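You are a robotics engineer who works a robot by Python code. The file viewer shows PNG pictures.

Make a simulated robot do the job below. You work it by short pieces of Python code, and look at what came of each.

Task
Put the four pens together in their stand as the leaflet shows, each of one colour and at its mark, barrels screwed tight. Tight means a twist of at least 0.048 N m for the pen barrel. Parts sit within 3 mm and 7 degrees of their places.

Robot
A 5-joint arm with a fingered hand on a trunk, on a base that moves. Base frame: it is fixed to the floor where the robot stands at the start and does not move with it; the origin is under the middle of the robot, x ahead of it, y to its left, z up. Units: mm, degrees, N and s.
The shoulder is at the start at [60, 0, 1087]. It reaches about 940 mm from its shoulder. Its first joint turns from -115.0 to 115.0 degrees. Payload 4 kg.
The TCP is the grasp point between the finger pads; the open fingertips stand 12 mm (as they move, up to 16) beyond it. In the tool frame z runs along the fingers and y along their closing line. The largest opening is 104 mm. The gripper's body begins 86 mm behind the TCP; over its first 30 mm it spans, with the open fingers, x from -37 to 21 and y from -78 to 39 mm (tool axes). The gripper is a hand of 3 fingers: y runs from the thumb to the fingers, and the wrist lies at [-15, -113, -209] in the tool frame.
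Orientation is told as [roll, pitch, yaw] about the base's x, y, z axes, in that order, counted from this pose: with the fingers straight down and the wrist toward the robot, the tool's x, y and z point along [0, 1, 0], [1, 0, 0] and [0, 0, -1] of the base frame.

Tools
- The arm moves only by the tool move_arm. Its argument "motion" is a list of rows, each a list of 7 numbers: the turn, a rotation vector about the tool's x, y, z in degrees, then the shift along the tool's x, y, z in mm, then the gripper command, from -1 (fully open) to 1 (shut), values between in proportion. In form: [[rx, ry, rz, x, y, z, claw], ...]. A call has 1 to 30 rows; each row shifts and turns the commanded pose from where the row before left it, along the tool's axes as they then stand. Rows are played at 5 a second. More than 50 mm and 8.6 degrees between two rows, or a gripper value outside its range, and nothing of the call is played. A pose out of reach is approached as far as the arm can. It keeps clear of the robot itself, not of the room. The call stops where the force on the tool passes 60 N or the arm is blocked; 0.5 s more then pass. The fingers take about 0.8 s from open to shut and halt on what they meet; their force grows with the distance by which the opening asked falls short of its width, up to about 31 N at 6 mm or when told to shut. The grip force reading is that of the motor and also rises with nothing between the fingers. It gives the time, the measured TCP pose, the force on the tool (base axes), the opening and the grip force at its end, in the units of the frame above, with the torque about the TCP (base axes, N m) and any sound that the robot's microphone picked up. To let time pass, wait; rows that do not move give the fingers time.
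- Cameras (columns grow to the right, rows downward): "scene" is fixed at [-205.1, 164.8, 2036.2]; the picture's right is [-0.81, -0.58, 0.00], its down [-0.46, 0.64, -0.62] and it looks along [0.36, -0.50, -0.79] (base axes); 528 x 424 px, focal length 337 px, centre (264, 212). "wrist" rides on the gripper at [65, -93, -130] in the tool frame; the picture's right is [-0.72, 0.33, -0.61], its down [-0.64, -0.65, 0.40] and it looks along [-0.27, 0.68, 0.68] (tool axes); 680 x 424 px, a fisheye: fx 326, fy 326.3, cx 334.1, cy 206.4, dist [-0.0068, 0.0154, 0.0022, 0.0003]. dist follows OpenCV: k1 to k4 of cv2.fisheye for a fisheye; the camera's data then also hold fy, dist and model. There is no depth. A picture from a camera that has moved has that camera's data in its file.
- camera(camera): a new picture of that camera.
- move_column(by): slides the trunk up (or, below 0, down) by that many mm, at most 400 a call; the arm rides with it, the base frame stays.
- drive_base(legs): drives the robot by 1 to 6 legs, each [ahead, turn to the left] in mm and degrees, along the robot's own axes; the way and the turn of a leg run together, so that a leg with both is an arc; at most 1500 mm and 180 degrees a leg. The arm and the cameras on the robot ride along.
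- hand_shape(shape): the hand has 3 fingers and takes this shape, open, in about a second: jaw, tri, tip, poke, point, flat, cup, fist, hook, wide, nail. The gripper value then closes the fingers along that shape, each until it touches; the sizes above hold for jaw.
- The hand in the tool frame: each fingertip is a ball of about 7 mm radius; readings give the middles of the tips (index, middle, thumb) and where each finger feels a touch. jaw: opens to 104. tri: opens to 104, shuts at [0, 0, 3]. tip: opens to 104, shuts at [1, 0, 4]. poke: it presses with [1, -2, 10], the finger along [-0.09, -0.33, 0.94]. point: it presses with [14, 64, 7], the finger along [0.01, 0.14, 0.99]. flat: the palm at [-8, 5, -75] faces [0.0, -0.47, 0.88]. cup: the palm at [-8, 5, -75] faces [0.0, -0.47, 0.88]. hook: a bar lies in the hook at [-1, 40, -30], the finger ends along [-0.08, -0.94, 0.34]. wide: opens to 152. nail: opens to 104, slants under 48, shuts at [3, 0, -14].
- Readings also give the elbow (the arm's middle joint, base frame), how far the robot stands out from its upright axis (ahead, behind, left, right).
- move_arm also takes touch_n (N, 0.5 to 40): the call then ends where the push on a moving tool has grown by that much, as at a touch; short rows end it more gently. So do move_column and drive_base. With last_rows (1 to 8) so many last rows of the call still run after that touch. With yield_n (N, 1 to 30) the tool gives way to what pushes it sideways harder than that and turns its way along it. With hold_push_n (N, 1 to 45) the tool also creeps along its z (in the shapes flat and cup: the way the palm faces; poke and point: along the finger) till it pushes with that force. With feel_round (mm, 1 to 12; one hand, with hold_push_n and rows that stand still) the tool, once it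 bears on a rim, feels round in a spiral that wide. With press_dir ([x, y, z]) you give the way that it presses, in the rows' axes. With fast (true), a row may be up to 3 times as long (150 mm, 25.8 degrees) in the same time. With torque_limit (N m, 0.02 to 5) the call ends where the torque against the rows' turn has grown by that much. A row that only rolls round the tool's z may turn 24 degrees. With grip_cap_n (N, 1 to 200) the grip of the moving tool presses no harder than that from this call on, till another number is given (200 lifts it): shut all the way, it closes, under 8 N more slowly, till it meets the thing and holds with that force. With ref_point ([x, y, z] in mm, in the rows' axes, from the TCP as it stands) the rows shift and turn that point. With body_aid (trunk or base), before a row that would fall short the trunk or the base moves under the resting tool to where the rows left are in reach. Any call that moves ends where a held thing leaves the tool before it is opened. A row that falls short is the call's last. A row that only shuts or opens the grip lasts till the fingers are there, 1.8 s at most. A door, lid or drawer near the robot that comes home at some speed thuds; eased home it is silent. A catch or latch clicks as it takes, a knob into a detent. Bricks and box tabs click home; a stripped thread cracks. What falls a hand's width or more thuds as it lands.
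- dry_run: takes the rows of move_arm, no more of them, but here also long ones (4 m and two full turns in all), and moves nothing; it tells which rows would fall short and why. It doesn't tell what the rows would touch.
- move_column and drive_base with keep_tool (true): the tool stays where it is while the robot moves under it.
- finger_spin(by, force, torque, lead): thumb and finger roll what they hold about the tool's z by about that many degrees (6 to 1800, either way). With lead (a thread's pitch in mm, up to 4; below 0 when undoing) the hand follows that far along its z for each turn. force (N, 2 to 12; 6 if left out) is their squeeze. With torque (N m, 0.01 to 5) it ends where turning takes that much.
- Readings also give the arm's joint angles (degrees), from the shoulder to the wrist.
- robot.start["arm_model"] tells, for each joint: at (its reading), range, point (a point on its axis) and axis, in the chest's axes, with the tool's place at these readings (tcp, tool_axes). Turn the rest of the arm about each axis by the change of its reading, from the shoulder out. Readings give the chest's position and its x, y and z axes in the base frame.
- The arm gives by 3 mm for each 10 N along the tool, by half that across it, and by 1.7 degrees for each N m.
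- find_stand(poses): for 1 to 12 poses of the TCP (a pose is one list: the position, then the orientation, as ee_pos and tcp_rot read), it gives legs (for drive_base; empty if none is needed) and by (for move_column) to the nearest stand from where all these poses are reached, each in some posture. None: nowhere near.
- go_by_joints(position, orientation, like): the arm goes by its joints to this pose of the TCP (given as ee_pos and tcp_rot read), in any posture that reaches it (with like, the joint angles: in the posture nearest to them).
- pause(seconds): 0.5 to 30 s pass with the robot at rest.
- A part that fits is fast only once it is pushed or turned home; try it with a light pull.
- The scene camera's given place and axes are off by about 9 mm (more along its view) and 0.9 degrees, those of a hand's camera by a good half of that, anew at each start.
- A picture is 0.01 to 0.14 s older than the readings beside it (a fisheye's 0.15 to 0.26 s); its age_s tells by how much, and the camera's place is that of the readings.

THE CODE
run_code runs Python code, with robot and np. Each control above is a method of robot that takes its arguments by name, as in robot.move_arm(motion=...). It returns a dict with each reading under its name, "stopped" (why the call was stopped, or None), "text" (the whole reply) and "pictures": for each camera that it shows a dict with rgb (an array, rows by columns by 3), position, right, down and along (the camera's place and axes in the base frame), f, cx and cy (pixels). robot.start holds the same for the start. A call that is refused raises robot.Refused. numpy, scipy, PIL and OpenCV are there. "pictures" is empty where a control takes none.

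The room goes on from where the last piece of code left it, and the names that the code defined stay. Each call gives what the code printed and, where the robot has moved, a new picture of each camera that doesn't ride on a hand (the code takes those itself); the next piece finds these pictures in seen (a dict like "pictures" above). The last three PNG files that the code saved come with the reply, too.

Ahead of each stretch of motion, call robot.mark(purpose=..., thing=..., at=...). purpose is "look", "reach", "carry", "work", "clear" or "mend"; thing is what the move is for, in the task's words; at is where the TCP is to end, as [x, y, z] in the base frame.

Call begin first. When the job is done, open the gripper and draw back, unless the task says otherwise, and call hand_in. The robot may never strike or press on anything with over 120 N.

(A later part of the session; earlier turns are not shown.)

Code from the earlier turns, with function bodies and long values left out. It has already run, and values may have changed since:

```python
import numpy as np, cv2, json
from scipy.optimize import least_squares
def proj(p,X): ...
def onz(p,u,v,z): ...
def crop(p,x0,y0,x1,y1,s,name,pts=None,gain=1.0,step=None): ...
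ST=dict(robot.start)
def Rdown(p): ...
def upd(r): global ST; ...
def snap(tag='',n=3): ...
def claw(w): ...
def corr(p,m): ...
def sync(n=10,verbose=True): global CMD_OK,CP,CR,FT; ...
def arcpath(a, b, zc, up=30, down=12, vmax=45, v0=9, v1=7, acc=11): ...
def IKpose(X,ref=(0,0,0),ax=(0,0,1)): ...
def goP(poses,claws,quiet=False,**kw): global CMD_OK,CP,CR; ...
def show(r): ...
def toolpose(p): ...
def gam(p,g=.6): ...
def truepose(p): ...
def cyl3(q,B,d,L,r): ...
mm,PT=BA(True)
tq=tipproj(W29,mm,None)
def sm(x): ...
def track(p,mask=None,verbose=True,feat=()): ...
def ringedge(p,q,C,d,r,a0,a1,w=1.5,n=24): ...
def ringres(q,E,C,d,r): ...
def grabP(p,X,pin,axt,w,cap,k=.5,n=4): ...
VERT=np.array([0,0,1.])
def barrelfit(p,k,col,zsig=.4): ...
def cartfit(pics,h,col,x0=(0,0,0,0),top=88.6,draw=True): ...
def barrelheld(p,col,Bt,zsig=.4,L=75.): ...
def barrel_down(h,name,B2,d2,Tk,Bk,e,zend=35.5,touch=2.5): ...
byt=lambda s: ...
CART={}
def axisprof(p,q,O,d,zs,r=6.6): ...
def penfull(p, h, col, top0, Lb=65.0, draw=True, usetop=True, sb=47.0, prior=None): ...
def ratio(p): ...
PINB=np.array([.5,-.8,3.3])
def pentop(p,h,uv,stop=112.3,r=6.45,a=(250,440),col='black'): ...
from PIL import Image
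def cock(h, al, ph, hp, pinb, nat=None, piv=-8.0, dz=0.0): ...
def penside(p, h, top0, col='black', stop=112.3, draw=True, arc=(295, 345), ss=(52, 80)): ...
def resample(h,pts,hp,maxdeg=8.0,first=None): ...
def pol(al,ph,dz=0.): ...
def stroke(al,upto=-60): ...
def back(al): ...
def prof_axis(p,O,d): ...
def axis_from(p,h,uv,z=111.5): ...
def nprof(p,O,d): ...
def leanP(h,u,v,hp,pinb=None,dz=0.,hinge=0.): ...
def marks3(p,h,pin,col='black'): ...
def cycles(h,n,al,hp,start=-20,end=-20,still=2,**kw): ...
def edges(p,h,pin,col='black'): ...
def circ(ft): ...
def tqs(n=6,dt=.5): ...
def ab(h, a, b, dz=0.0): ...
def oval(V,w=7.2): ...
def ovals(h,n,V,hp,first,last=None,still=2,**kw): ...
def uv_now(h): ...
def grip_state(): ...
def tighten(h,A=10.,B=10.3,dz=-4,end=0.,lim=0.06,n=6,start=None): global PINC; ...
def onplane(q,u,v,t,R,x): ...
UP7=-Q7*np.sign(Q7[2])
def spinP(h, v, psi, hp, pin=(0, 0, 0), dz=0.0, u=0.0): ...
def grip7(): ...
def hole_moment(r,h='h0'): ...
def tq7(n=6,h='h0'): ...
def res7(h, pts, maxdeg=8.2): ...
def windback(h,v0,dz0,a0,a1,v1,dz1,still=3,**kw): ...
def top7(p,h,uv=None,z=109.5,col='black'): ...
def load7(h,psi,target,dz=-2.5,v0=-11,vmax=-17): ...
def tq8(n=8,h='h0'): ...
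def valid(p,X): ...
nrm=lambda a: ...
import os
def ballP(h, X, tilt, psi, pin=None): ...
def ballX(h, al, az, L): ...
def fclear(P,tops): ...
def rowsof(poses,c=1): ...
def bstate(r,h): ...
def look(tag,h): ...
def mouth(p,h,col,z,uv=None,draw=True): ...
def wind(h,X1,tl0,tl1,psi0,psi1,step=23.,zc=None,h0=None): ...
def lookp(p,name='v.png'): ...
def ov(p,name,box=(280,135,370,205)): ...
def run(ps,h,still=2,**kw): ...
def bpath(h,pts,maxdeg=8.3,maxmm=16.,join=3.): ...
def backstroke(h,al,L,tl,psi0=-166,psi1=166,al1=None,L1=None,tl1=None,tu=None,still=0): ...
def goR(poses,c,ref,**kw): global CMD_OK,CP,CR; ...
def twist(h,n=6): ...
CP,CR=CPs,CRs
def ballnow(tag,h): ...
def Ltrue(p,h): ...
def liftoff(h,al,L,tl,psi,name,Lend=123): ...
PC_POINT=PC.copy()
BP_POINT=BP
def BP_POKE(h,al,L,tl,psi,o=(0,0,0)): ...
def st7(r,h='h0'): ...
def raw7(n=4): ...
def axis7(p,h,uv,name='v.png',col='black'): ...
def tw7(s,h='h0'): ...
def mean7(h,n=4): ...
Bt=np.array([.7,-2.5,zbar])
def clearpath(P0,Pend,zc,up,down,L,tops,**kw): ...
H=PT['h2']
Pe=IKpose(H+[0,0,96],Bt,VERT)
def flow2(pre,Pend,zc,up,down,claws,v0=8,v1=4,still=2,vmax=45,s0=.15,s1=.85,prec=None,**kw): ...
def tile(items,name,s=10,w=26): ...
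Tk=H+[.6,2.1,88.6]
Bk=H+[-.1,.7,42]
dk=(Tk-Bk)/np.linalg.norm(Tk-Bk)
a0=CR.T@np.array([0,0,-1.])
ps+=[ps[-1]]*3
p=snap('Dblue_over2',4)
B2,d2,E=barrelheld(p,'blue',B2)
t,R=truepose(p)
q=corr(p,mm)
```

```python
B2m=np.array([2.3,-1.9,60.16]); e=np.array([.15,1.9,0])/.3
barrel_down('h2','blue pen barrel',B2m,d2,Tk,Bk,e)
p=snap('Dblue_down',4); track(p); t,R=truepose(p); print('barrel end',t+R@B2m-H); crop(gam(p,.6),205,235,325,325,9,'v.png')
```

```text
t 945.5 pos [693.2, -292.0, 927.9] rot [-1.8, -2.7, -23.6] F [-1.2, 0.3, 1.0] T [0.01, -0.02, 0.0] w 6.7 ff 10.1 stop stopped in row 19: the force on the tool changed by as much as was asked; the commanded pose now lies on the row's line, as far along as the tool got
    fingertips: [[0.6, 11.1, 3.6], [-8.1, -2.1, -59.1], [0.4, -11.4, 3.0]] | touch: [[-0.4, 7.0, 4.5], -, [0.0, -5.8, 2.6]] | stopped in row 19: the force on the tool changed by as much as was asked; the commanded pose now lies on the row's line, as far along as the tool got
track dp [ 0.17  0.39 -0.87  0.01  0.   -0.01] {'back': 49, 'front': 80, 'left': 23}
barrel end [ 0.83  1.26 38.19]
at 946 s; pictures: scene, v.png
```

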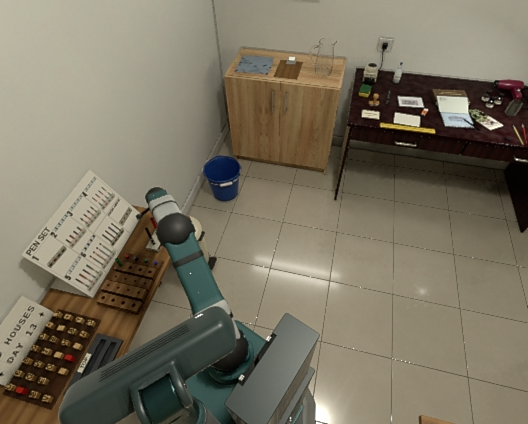

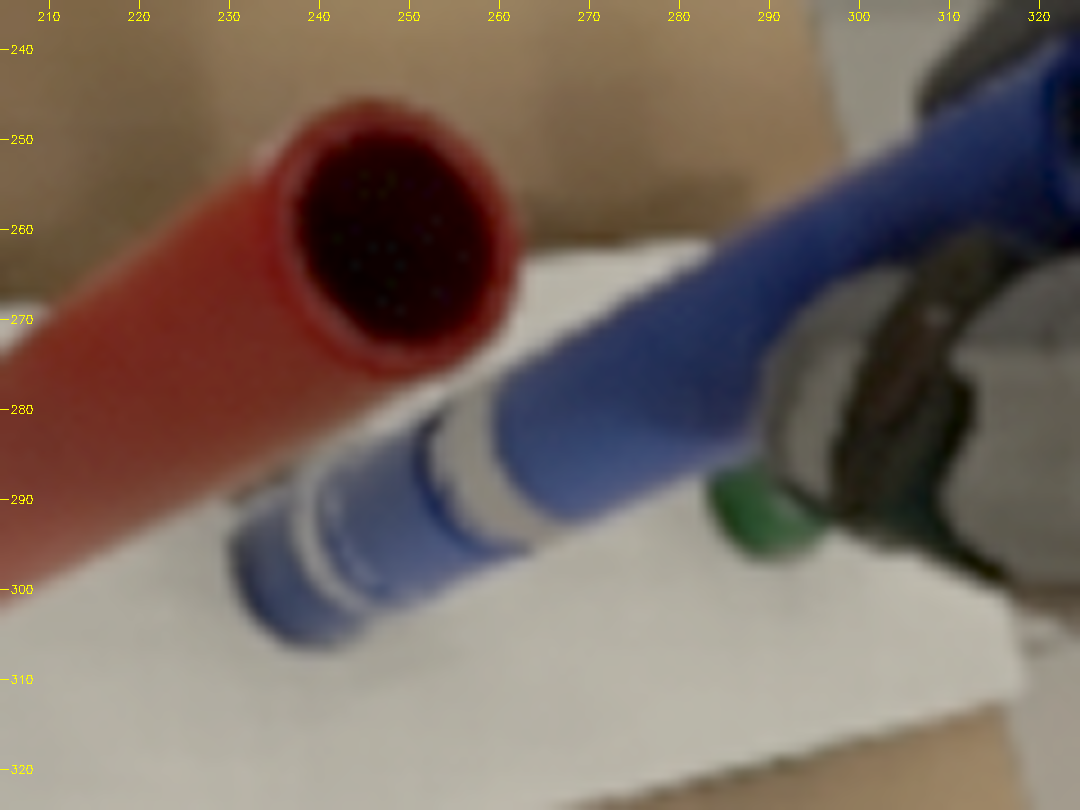

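```python
sync(verbose=False); Pd=(CP.copy(),CR.copy()); pd=p
robot.mark(purpose='work',thing='blue pen barrel',at=[float(v) for v in CP+[0,0,5]])
r=goP([(Pd[0]+[0,0,z],Pd[1]) for z in (2.5,5,5,5)],1); p=snap('Dblue_pull',4); track(p)
edges(pd,'h2',np.array([.4,.6,3.5]),'blue'); edges(p,'h2',np.array([.4,.6,3.5]),'blue'); crop(gam(p,.6),205,235,325,325,9,'v.png')
```

```text
t 946.4 pos [692.9, -291.6, 931.5] rot [-1.8, -2.7, -23.6] F [-0.6, 0.3, -0.1] T [-0.03, 0.03, 0.01] w 6.7 ff 9.6 stop None
track dp [ 0.68  0.04 -1.03  0.   -0.    0.01] {'back': 52, 'front': 81, 'left': 23}
Dblue_down cap 13.66 bandlow 36.52 bandtop 45.96  top-cap 32.30 width 9.44
Dblue_pull cap 16.58 bandlow 39.93 bandtop 49.21  top-cap 32.63 width 9.27
at 946 s; pictures: scene, v.png
```

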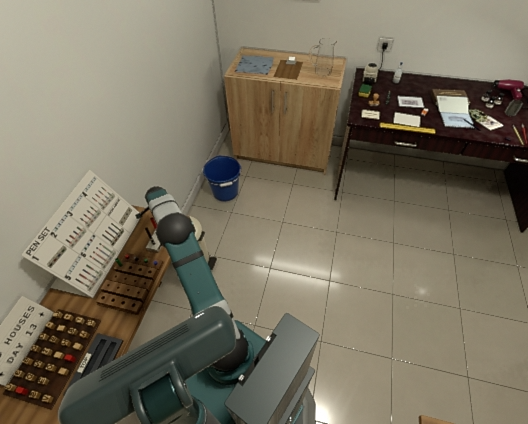

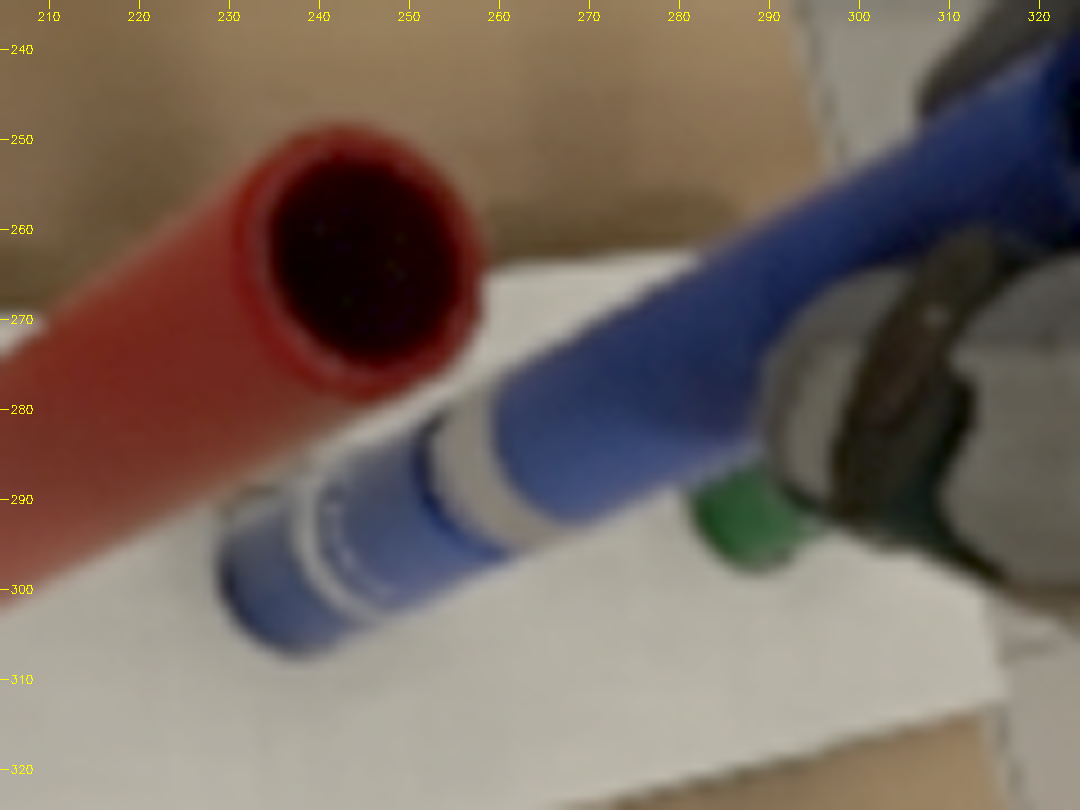

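```python
robot.mark(purpose='clear',thing='blue pen barrel',at=[float(Pd[0][0]),float(Pd[0][1]),962.])
P1=(Pd[0]+[0,-.7,.5],Pd[1]); r=goP([(Pd[0]+[0,-.4,2.5],Pd[1]),P1,P1,P1,P1],[1,1,1,claw(26),claw(26)],quiet=True)
Pg=IKpose([*PT['Dgreen'][:2],861.3],PINB,VERT)
robot.mark(purpose='reach',thing='green pen barrel',at=[float(v) for v in Pg[0]])
clearpath(CP+[0,0,14],Pg[0]+[0,0,30],972,20,25,11,{'h0':938.5,'h1':938.5},v0=12,v1=4,vmax=45)
flow2([(CP+[0,0,z],CR) for z in (5,14)],(Pg[0]+[0,0,30],Pg[1]),972,20,25,claw(30),v0=12,still=3,prec=[claw(28)]*2)
p=snap('overDgreen',4); T=barrelfit(p,'Dgreen','green')
```

```text
h0 31.4; h1 22.9; 15 rows
t 952.6 pos [690.2, -49.4, 894.8] rot [0.1, -0.1, -5.9] F [-0.5, 0.8, -0.5] T [0.01, -0.04, -0.01] w 26.7 ff 0.1 stop None
    mean force: [-0.21, -0.44, 0.02] | fingertips: [[0.6, 22.2, 3.4], [-9.1, -4.6, -46.8], [-0.2, -22.7, 3.7]]
Dgreen seen-map [-0.38 -0.36  0.  ] r 6.55 rack 829.4 rms 0.6
at 953 s; pictures: scene, v.png
```

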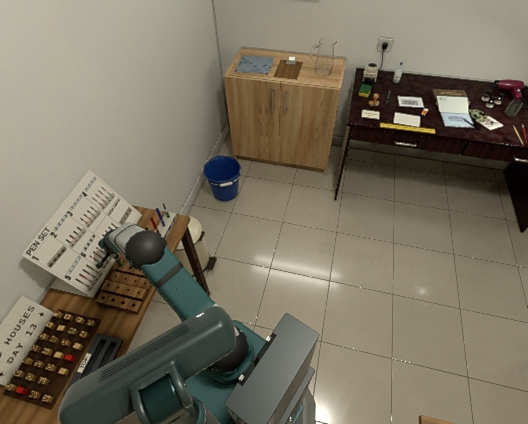

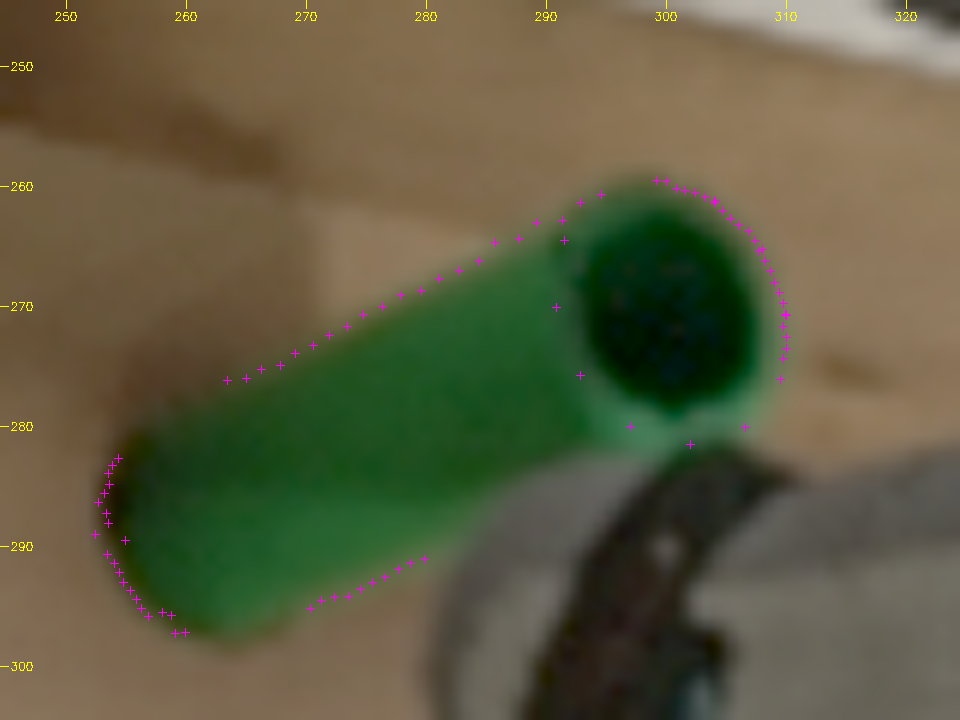

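```python
pg=grabP(p,np.r_[T[:2],861.3],PINB,VERT,25,10,n=5); zbar=toolpose(pg)[0][2]-804.6; Bt=np.array([1.3,-2.2,zbar]); print('zbar',zbar)
H=PT['h3']; Pe=IKpose(H+[.5,1.3,96],Bt,VERT)
clearpath(CP+[0,0,30],Pe[0],1016,45,8,zbar,{'h0':938.5,'h1':938.5,'h2':941.3},v0=14,v1=4,vmax=45)
if ST['finger_force']>7 and ST['gripper_width']>4:
    robot.mark(purpose='carry',thing='green pen barrel',at=[float(v) for v in Pe[0]])
    flow2([(CP+[0,0,z],CR) for z in (3,9,18,30)],Pe,1016,45,8,1,v0=14,still=3)
    p=snap('Dgreen_over',4); track(p); B2,d2,E=barrelheld(p,'green',Bt)
    Tk=H+[.5,.3,88.6]; Bk=H+[.3,.3,42]; dk=(Tk-Bk)/np.linalg.norm(Tk-Bk)
    q=corr(p,mm); crop(gam(p,.6),205,235,325,325,9,'v.png',pts=np.vstack([E,cyl3(q,Tk,dk,0,3.85),cyl3(q,Bk+10*dk,dk,0,3.85)]))
    t,R=truepose(p); print('barrel end',t+R@B2-H,'axis',R@d2,'cmd-true',CP-t)
```

```text
cmd-read [ 0.03 -0.58  0.01]
t 955.3 pos [690.5, -49.4, 864.5] rot [0.1, -0.2, -5.9] F [0.5, -0.4, -0.5] T [-0.02, -0.02, -0.01] w 7.2 ff 9.8 stop None
    mean force: [-0.09, 0.06, 0.25] | fingertips: [[1.5, 8.7, 4.5], [-9.2, -2.8, -52.0], [0.1, -13.5, 3.9]] | touch: [[1.1, 5.3, 4.1], -, [0.4, -8.4, 2.3]]
read [690.85 -49.43 864.05] cmd [690.33 -50.45 864.6 ]
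zbar 59.45270980124849
h0 36.5; h1 25.0; h2 15.5; 15 rows
t 959.6 pos [713.7, -343.1, 984.2] rot [-0.1, -0.1, -28.5] F [-0.2, 0.1, -1.1] T [0.01, -0.02, 0.02] w 5.5 ff 10.2 stop None
    mean force: [0.24, -0.08, 0.18] | fingertips: [[1.5, 8.7, 4.5], [-8.7, -0.8, -59.2], [0.1, -13.5, 3.9]] | touch: [[1.3, 4.9, 3.4], -, [0.4, -7.7, 2.6]]
track dp [ 0.06  1.16 -1.02  0.02  0.   -0.03] {'back': 98, 'front': 98, 'left': 12}
touch [ 0.85 -1.4   3.  ] pin [-0.71 -1.52] end [ 0.36 -4.55 59.47] axis [-0.02  0.05 -1.  ] rms 0.98
barrel end [-0.85  0.87 95.03] axis [ 0.04 -0.04  1.  ] cmd-true [-1.11  0.61  0.94]
at 960 s; pictures: scene, v.png
```

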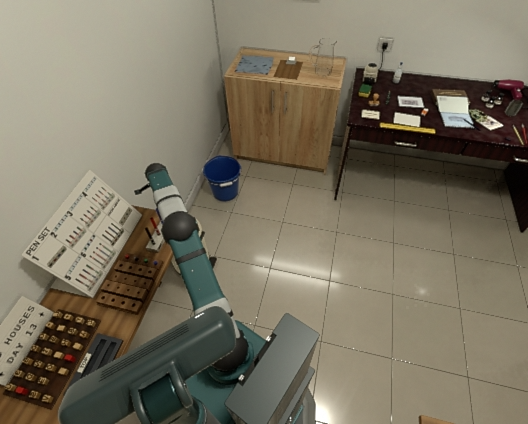

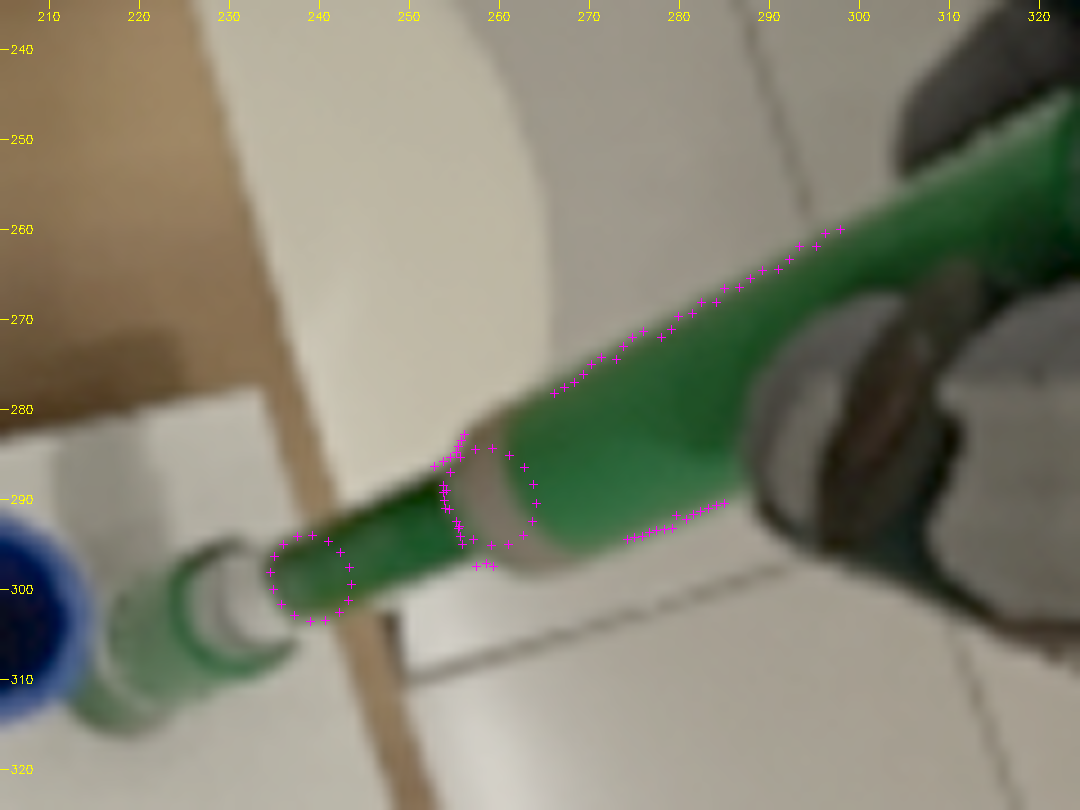

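```python
B2m=B2+[.3,0,0]; barrel_down('h3','green pen barrel',B2m,d2,Tk,Bk,np.array([-.7,.7,0])/.3)
pd=snap('Dgreen_down',4); track(pd); t,R=truepose(pd); ze=(t+R@B2m-H); print('barrel end',ze); crop(gam(pd,.6),205,235,325,325,9,'v2.png')
if ze[2]<39.6:
    sync(verbose=False); Pd=(CP.copy(),CR.copy())
    r=goP([(Pd[0]+[0,0,z],Pd[1]) for z in (2.5,5,5,5)],1); p=snap('Dgreen_pull',4); track(p)
    edges(pd,'h3',np.array([0,-1.4,3.5]),'green'); edges(p,'h3',np.array([0,-1.4,3.5]),'green'); crop(gam(p,.6),205,235,325,325,9,'v.png')
```

```text
t 964.1 pos [711.3, -338.9, 927.3] rot [-1.2, -3.2, -27.2] F [-0.2, -0.2, 1.3] T [-0.02, -0.03, 0.0] w 5.5 ff 9.8 stop stopped in row 19: the force on the tool changed by as much as was asked; the commanded pose now lies on the row's line, as far along as the tool got
    fingertips: [[1.5, 8.7, 4.5], [-8.7, -0.8, -59.2], [0.1, -13.5, 3.9]] | touch: [[0.1, 5.6, 4.2], -, [0.6, -8.1, 2.7]] | stopped in row 19: the force on the tool changed by as much as was asked; the commanded pose now lies on the row's line, as far along as the tool got
track dp [ 0.38  0.15 -0.38  0.   -0.    0.04] {'back': 65, 'front': 98}
barrel end [-0.51  1.42 38.18]
t 964.9 pos [712.4, -338.9, 931.4] rot [-1.2, -3.2, -27.2] F [-0.6, 0.0, -1.2] T [-0.02, 0.0, 0.0] w 5.5 ff 10.1 stop None
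track dp [ 0.43  0.4   0.23  0.02 -0.    0.01] {'back': 68, 'front': 98, 'left': 1}
Dgreen_down cap 13.35 bandlow 37.09 bandtop 46.46  top-cap 33.11 width 9.37
Dgreen_pull cap 18.27 bandlow 42.68 bandtop 51.35  top-cap 33.08 width 8.67
at 965 s; pictures: scene, v2.png, v.png
```

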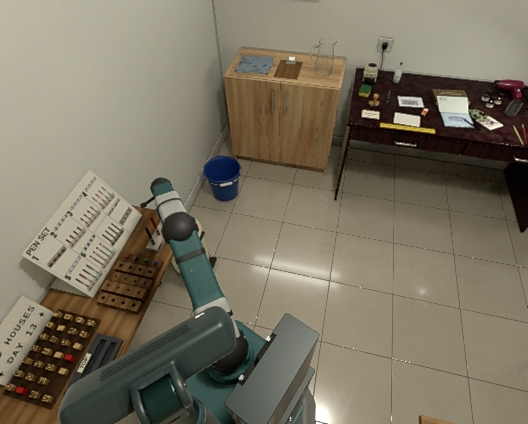

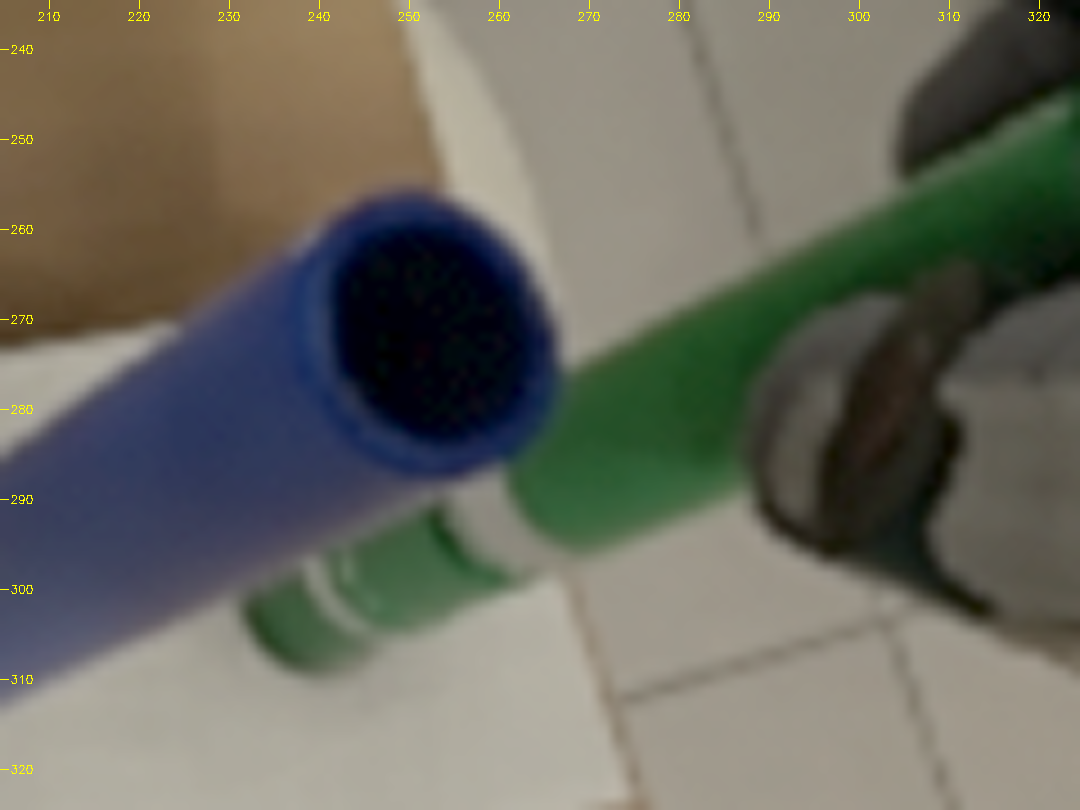

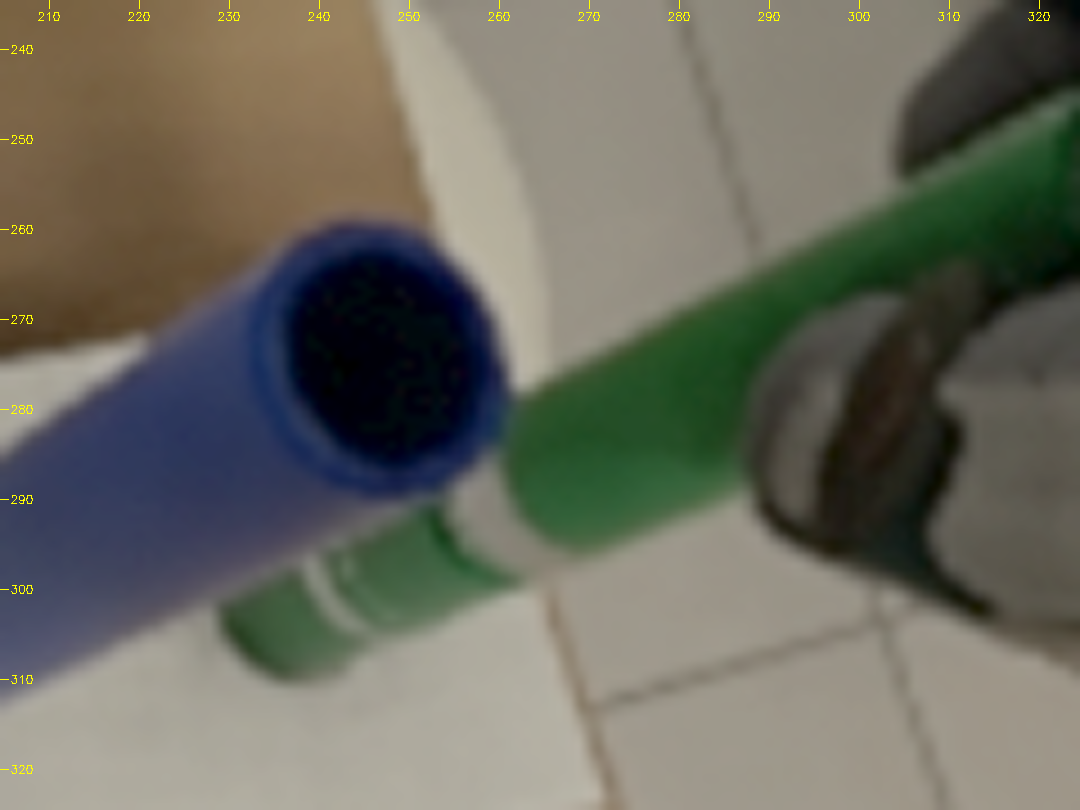

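```python
robot.mark(purpose='clear',thing='green pen barrel',at=[float(Pd[0][0]),float(Pd[0][1]),964.])
P1=(Pd[0]+[0,-.5,.5],Pd[1])
ps=[(Pd[0]+[0,-.3,2.5],Pd[1]),P1,P1,P1,P1]+[(P1[0]+[0,0,z],Pd[1]) for z in (5,14,25,34,38,38,38)]
r=goP(ps,[1,1,1,claw(26),claw(26)]+[claw(28)]*7); show(r)
p=snap('greenfree',4); track(p); T3m=mouth(p,'h3','green',112.3); Image.open('v.png').save('v2.png'); T2m=mouth(p,'h2','blue',112.3)
PC=PC_POINT.copy(); BP=BP_POINT; PAX=np.array([.01,.14,.99]); DAZ=8.; OFF=np.zeros(3); L0=114.5
for h in ('h2','h3'):
    for al,tl,L in ((0,-14,112),(0,-18,112),(0,-21,112),(3,-14,112),(3,-17,112),(14,-14,108),(18,-17,108)):
        out=[]
        for psi in (166,130,90,45,0,-90,-166):
            P=BP(h,al,L,tl,psi); out.append(int(ballP.q[2]) if ballP.err<.1 else -1)
        print(h,al,tl,out)
```

```text
t 968.2 pos [711.6, -340.6, 965.0] rot [-1.2, -3.2, -27.2] F [0.8, -0.3, 0.8] T [0.02, -0.01, 0.0] w 27.6 ff 0.0 stop None
    mean force: [-0.56, 0.13, 0.05] | fingertips: [[-0.2, 21.5, 4.4], [-9.2, -4.8, -48.0], [0.0, -21.6, 2.7]]
track dp [ 0.27  1.23 -1.01  0.01 -0.    0.04] {'back': 79, 'front': 98, 'left': 13}
h3 mouth [  0.69   1.26 112.3 ]
h2 mouth [ -0.53   1.22 112.3 ]
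h2 0 -14 [48, 42, 44, 54, 64, 69, 55]
h2 0 -18 [57, 53, 54, 62, 71, 75, 63]
h2 0 -21 [63, 59, 60, 67, 75, 79, 68]
h2 3 -14 [51, 46, 48, 57, 66, 71, 58]
h2 3 -17 [58, 53, 55, 63, 71, 75, 63]
h2 14 -14 [61, 57, 58, 66, 74, 78, 66]
h2 18 -17 [69, 66, 67, 73, 81, 84, 74]
h3 0 -14 [-1, -1, -1, 32, 48, 55, 34]
h3 0 -18 [38, 29, 32, 45, 57, 62, 46]
h3 0 -21 [47, 41, 43, 53, 63, 67, 54]
h3 3 -14 [25, -1, -1, 37, 51, 57, 38]
h3 3 -17 [39, 30, 33, 46, 58, 63, 47]
h3 14 -14 [44, 37, 39, 51, 61, 66, 51]
h3 18 -17 [55, 50, 52, 60, 69, 73, 61]
at 968 s; pictures: scene, v2.png, v.png
```

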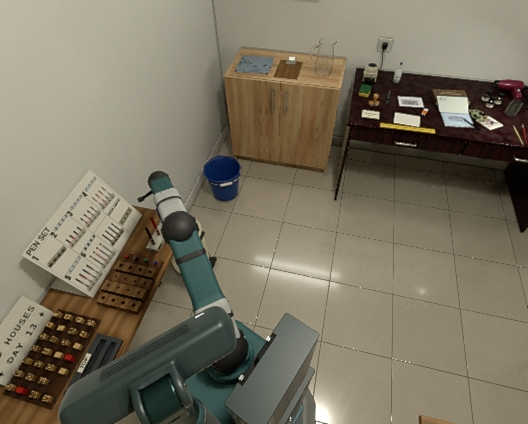

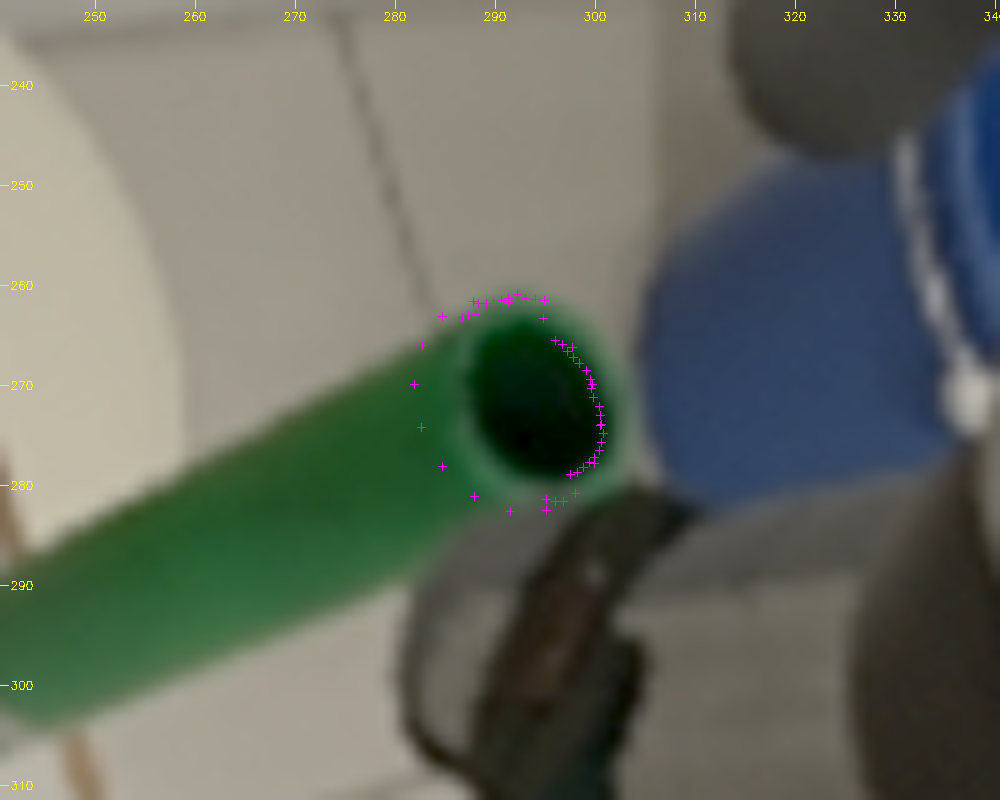

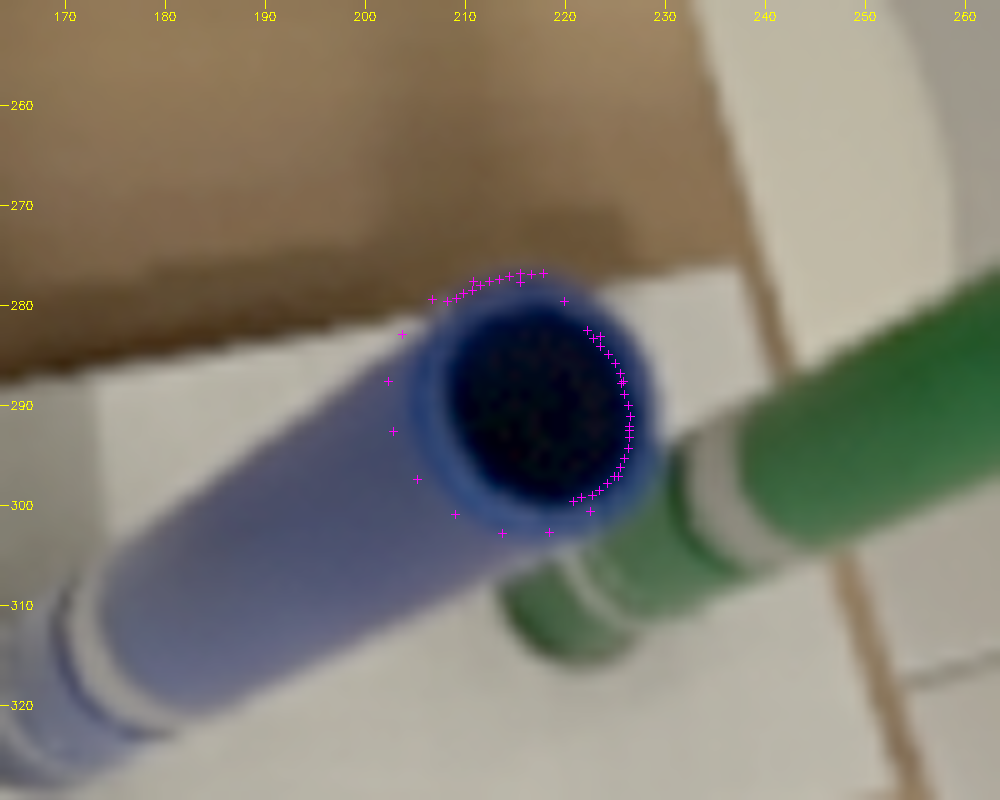

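```python
def bore(p,h,z,uv=None,r=5.15,draw=None):
    q=corr(p,mm); H=PT[h]; T=H+[0,0,z] if uv is None else onz(q,*uv,H[2]+z); d=np.array([0,0,1.]); pg=dict(p); pg['rgb']=gam(p,.5)
    for w in (1.8,1.3):
        E=ringedge(pg,q,T,d,r,0,360,w=w); f=least_squares(lambda x:ringres(q,E,np.r_[x[:2],T[2]],d,x[2]),np.r_[T[:2],r],loss='cauchy',f_scale=.3); T=np.r_[f.x[:2],T[2]]; r=f.x[2]
    u,v=proj(q,T).astype(int); print(h,'bore',T-H,'r %.2f'%r)
    if draw: crop(gam(p,.6),max(u-30,0),max(v-25,0),u+30,v+25,10,draw,pts=E)
    return T
T3m=bore(p,'h3',112.3,(294.3,271.3)); T2m=bore(p,'h2',112.3,(217.3,290))
H=PT['h3']
r=upd(robot.hand_shape(shape='point'))
tl0=np.degrees(np.arcsin((CR@UP7)@Rdown(H)[:,1])); psi0=-ST['joint angles'][6]; print(tl0,psi0,CP+CR@PC-H)
ps=wind('h3',T3m+[0,0,14],tl0,-20,psi0,166,zc=H[2]+136); ps+=[ps[-1]]*3
print(np.round([np.linalg.norm(x[:3]) for x in rowsof(ps)],1),np.round([np.linalg.norm(x[3:6]) for x in rowsof(ps)]))
print([np.round(P[0]+P[1]@PC-H).tolist() for P in ps]); print(robot.dry_run(motion=rowsof(ps))['text'][:200])
```

```text
h3 bore [  1.32  -0.89 112.3 ] r 4.87
h2 bore [ -0.21  -0.49 112.3 ] r 5.09
-40.10969978485749 1.9 [ 62.96 -16.87 139.32]
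[11.2 20.2 20.4 20.6 20.8 21.  21.1 21.1 11.6  0.   0.   0. ] [10. 18. 15. 11.  8. 11. 17. 20. 11.  0.  0.  0.]
[[62.0, -17.0, 139.0], [54.0, -15.0, 137.0], [42.0, -11.0, 135.0], [28.0, -8.0, 132.0], [14.0, -4.0, 129.0], [5.0, -2.0, 127.0], [1.0, -1.0, 126.0], [1.0, -1.0, 126.0], [1.0, -1.0, 126.0], [1.0, -1.0, 126.0], [1.0, -1.0, 126.0], [1.0, -1.0, 126.0]]
every row is in reach
fingertips at the last pose, as now bent (base frame): [[711.0, -340.0, 955.0], [719.0, -326.0, 1045.0], [702.0, -343.0, 994.0]]
at 970 s; pictures: scene
```

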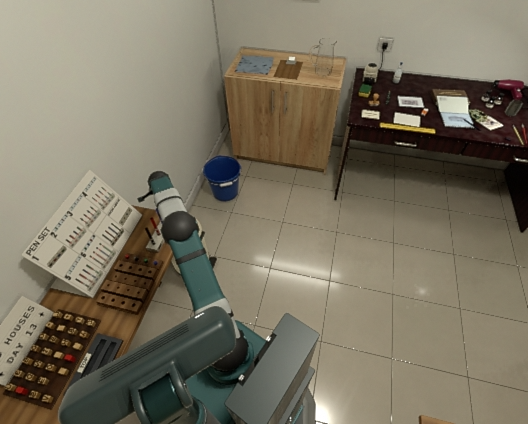

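```python
robot.mark(purpose='reach',thing='green pen barrel',at=[float(v) for v in ps[-1][0]])
r=goP(ps,1,fast=True,quiet=True); bstate(r,'h3'); p,e=ballnow('greenhover','h3')
```

```text
q7 -166 lean 0.8 L 127.3 Fax 0.1 Flat 0.2 M 0.06 twist -0.025 tip [13.6 62.7  0.1] touch None None None
track dp [ 0.32  0.09 -0.95 -0.   -0.   -0.03] {'back': 18, 'front': 96, 'left': 16}
ball true [  0.96  -1.   125.76] finger [13.6, 62.7, 0.1] cmd [  1.32  -0.89 126.3 ]
at 972 s; pictures: scene, v.png
```

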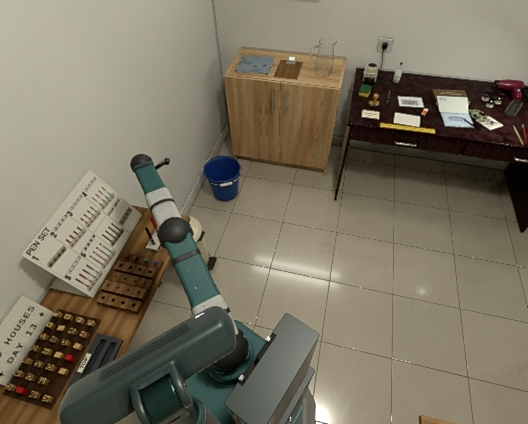

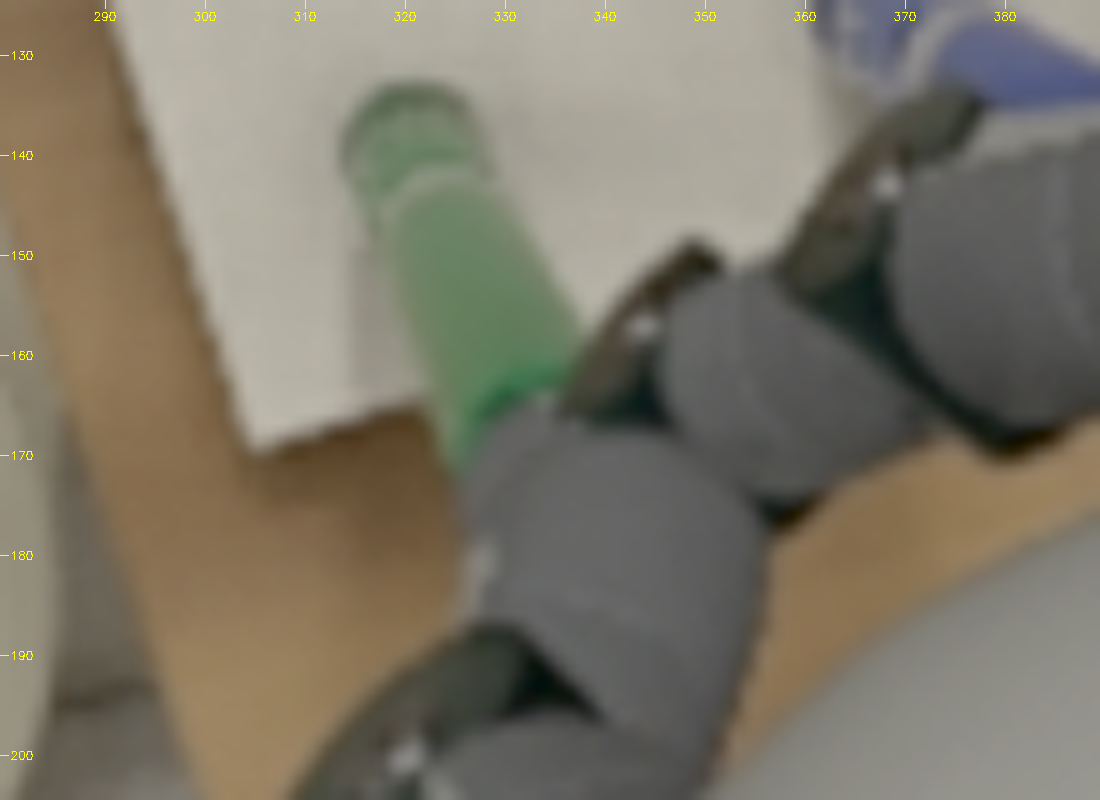

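```python
OFF=np.array([1.2,-.4,0]); L0=115.
ps=[BP('h3',0,L,-20,166,(.4,0,0)) for L in (122.5,119,116,113.5,112)]
ps+=[BP('h3',al,L,tl,166) for al,L,tl in ((1.5,110.8,-19.5),(5,110,-18),(9,109.6,-16.5),(12.5,109.5,-15),(14,109.5,-15))]; ps+=[ps[-1]]*3
robot.mark(purpose='work',thing='green pen barrel',at=[float(v) for v in BP('h3',18,106,-17,-166)[0]])
r=goP(ps,1,quiet=True); Fa,M=bstate(r,'h3'); p=snap('greenlean',3); lookp(p); Ltrue(p,'h3')
```

```text
q7 -166 lean 13.5 L 116.8 Fax 11.4 Flat 4.3 M 0.51 twist -0.001 tip [13.7 62.5  0.2] touch [13.8, 65.0, 2.0] None None
greenlean L 115.6 lean 13.6  L-rise 114.0
at 975 s; pictures: scene, v.png
```

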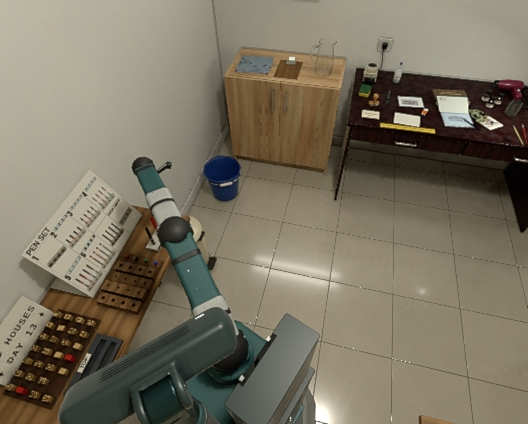

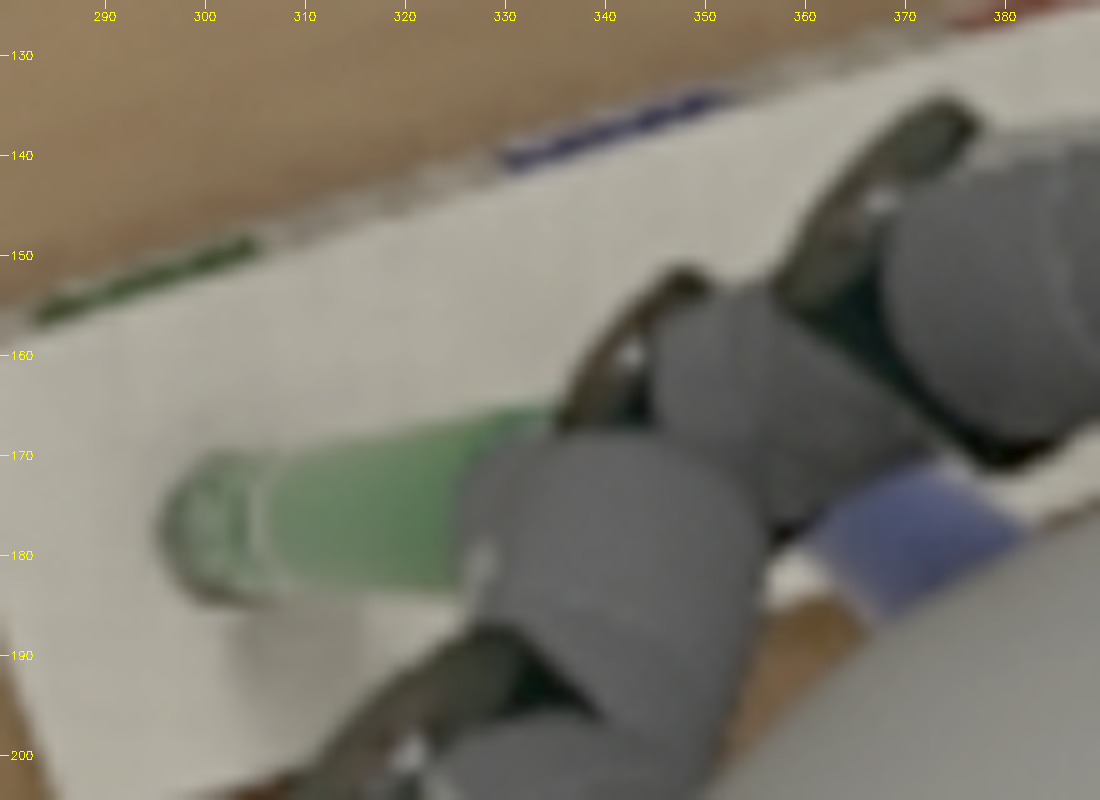

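```python
OFF=np.array([.3,-.6,0]); L0=112.8
def fullstroke(h,al0,La,tl0,al,L,tl,mid=3.,adv=.8,maxdeg=14.):
    return bpath(h,[(al0,La,tl0,166),(al,L,tl,135),(al+mid,L-.4*adv-.5,tl-1,0),(al+.4*mid,L-.7*adv,tl,-100),(al,L-adv,tl,-166)],maxdeg=maxdeg,maxmm=20.)
def backstroke(h,al,L,tl,al1,L1,tl1,tu,psi0=-166,psi1=166):
    Lu=L0-1.
    return bpath(h,[(al,L,tl,psi0),(7,Lu-1.5,(tu+tl)/2,psi0),(2.5,Lu,tu,psi0+10),(2,Lu,tu,psi0+50),(2,Lu,tu,psi1-45),(2.5,Lu-1,tu,psi1-8),(7,L1+.7,(tu+tl1)/2,psi1),(al1,L1,tl1,psi1)],maxdeg=22.,maxmm=20.)
ps=fullstroke('h3',14,109.5,-15,17.5,108,-17); print(len(ps),robot.dry_run(motion=rowsof(ps))['text'][:100])
ok=run(ps,'h3',2,fast=True,grip_cap_n=200); p=snap('green1',3); lookp(p); Ltrue(p,'h3')
```

```text
24 every row is in reach
fingertips at the last pose, as now bent (base frame): [[682.0, -324.0, 931.0]
  q7 166 lean 14.4 L 114.8 Fax 13.1 Flat 4.3 M 0.57 twist -0.009 tip [13.5 60.5  1.9] touch [11.4, 64.7, 0.7] None None
green1 L 113.8 lean 14.6  L-rise 112.1
at 981 s; pictures: scene, v.png
```

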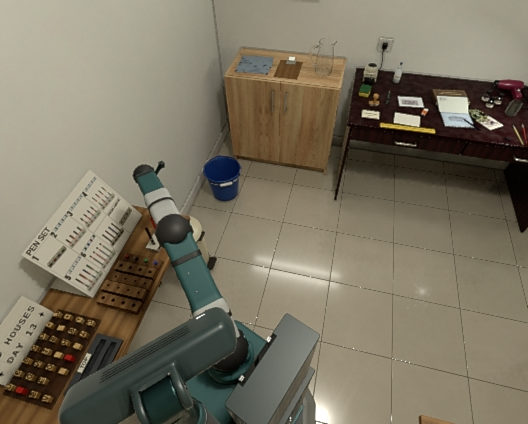

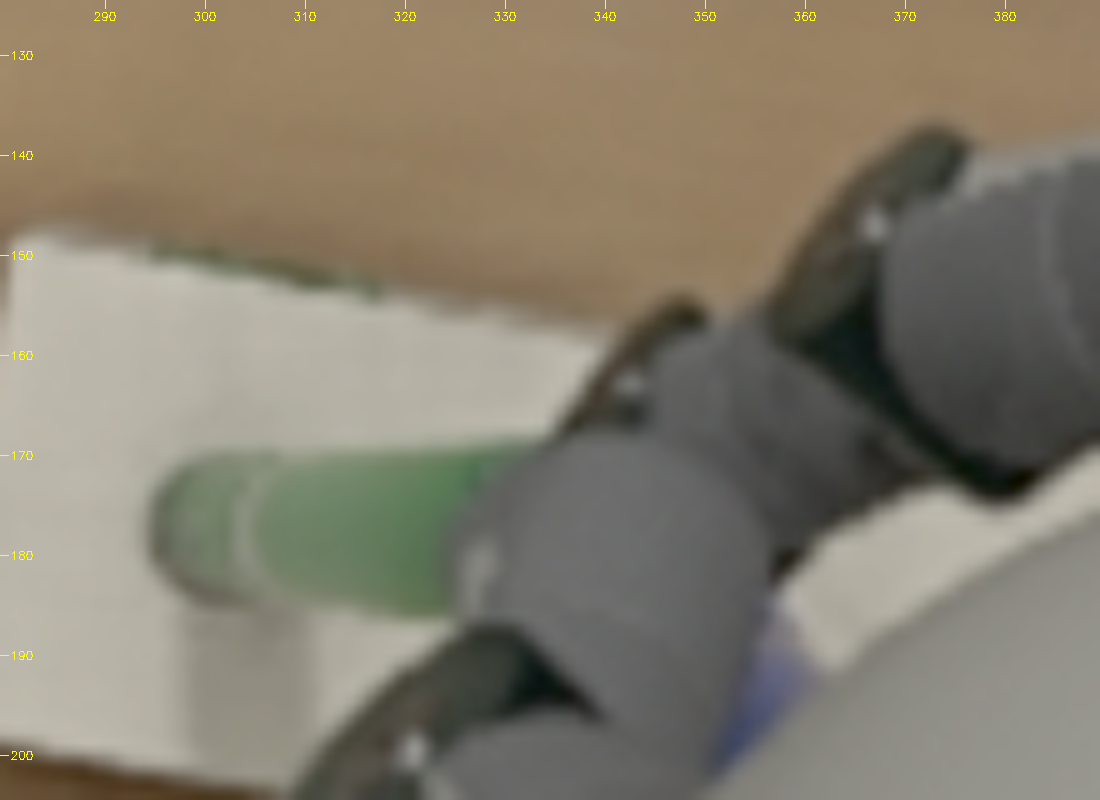

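```python
def cycle(h,tag,prev,al,L,tl,tu,adv=.8,mid=3.,al0=15):
    ps=backstroke(h,*prev,al0,L+.3,tl+1,tu); ok=run(ps,h,0,fast=True)
    if not ok: return None
    ps=fullstroke(h,al0,L+.3,tl+1,al,L,tl,mid,adv); ok=run(ps,h,2,fast=True); p=snap(tag,3); lookp(p); Ltrue(p,h)
    return (al,L-adv,tl) if ok else None
L0=111.6; prev=cycle('h3','green2',(17.5,107.2,-17),19,106.3,-17.5,-19)
```

```text
q7 -166 lean 12.1 L 116.4 Fax 16.2 Flat 3.7 M 0.41 twist -0.001 tip [12.7 57.3  1.6] touch [13.5, 60.6, 3.2] None None
  q7 166 lean 15.1 L 114.9 Fax 14.0 Flat 4.8 M 0.65 twist -0.039 tip [11.8 56.9  1.7] touch [10.5, 60.7, 3.1] None None
green2 L 114.7 lean 15.5  L-rise 112.8
at 991 s; pictures: scene, v.png
```

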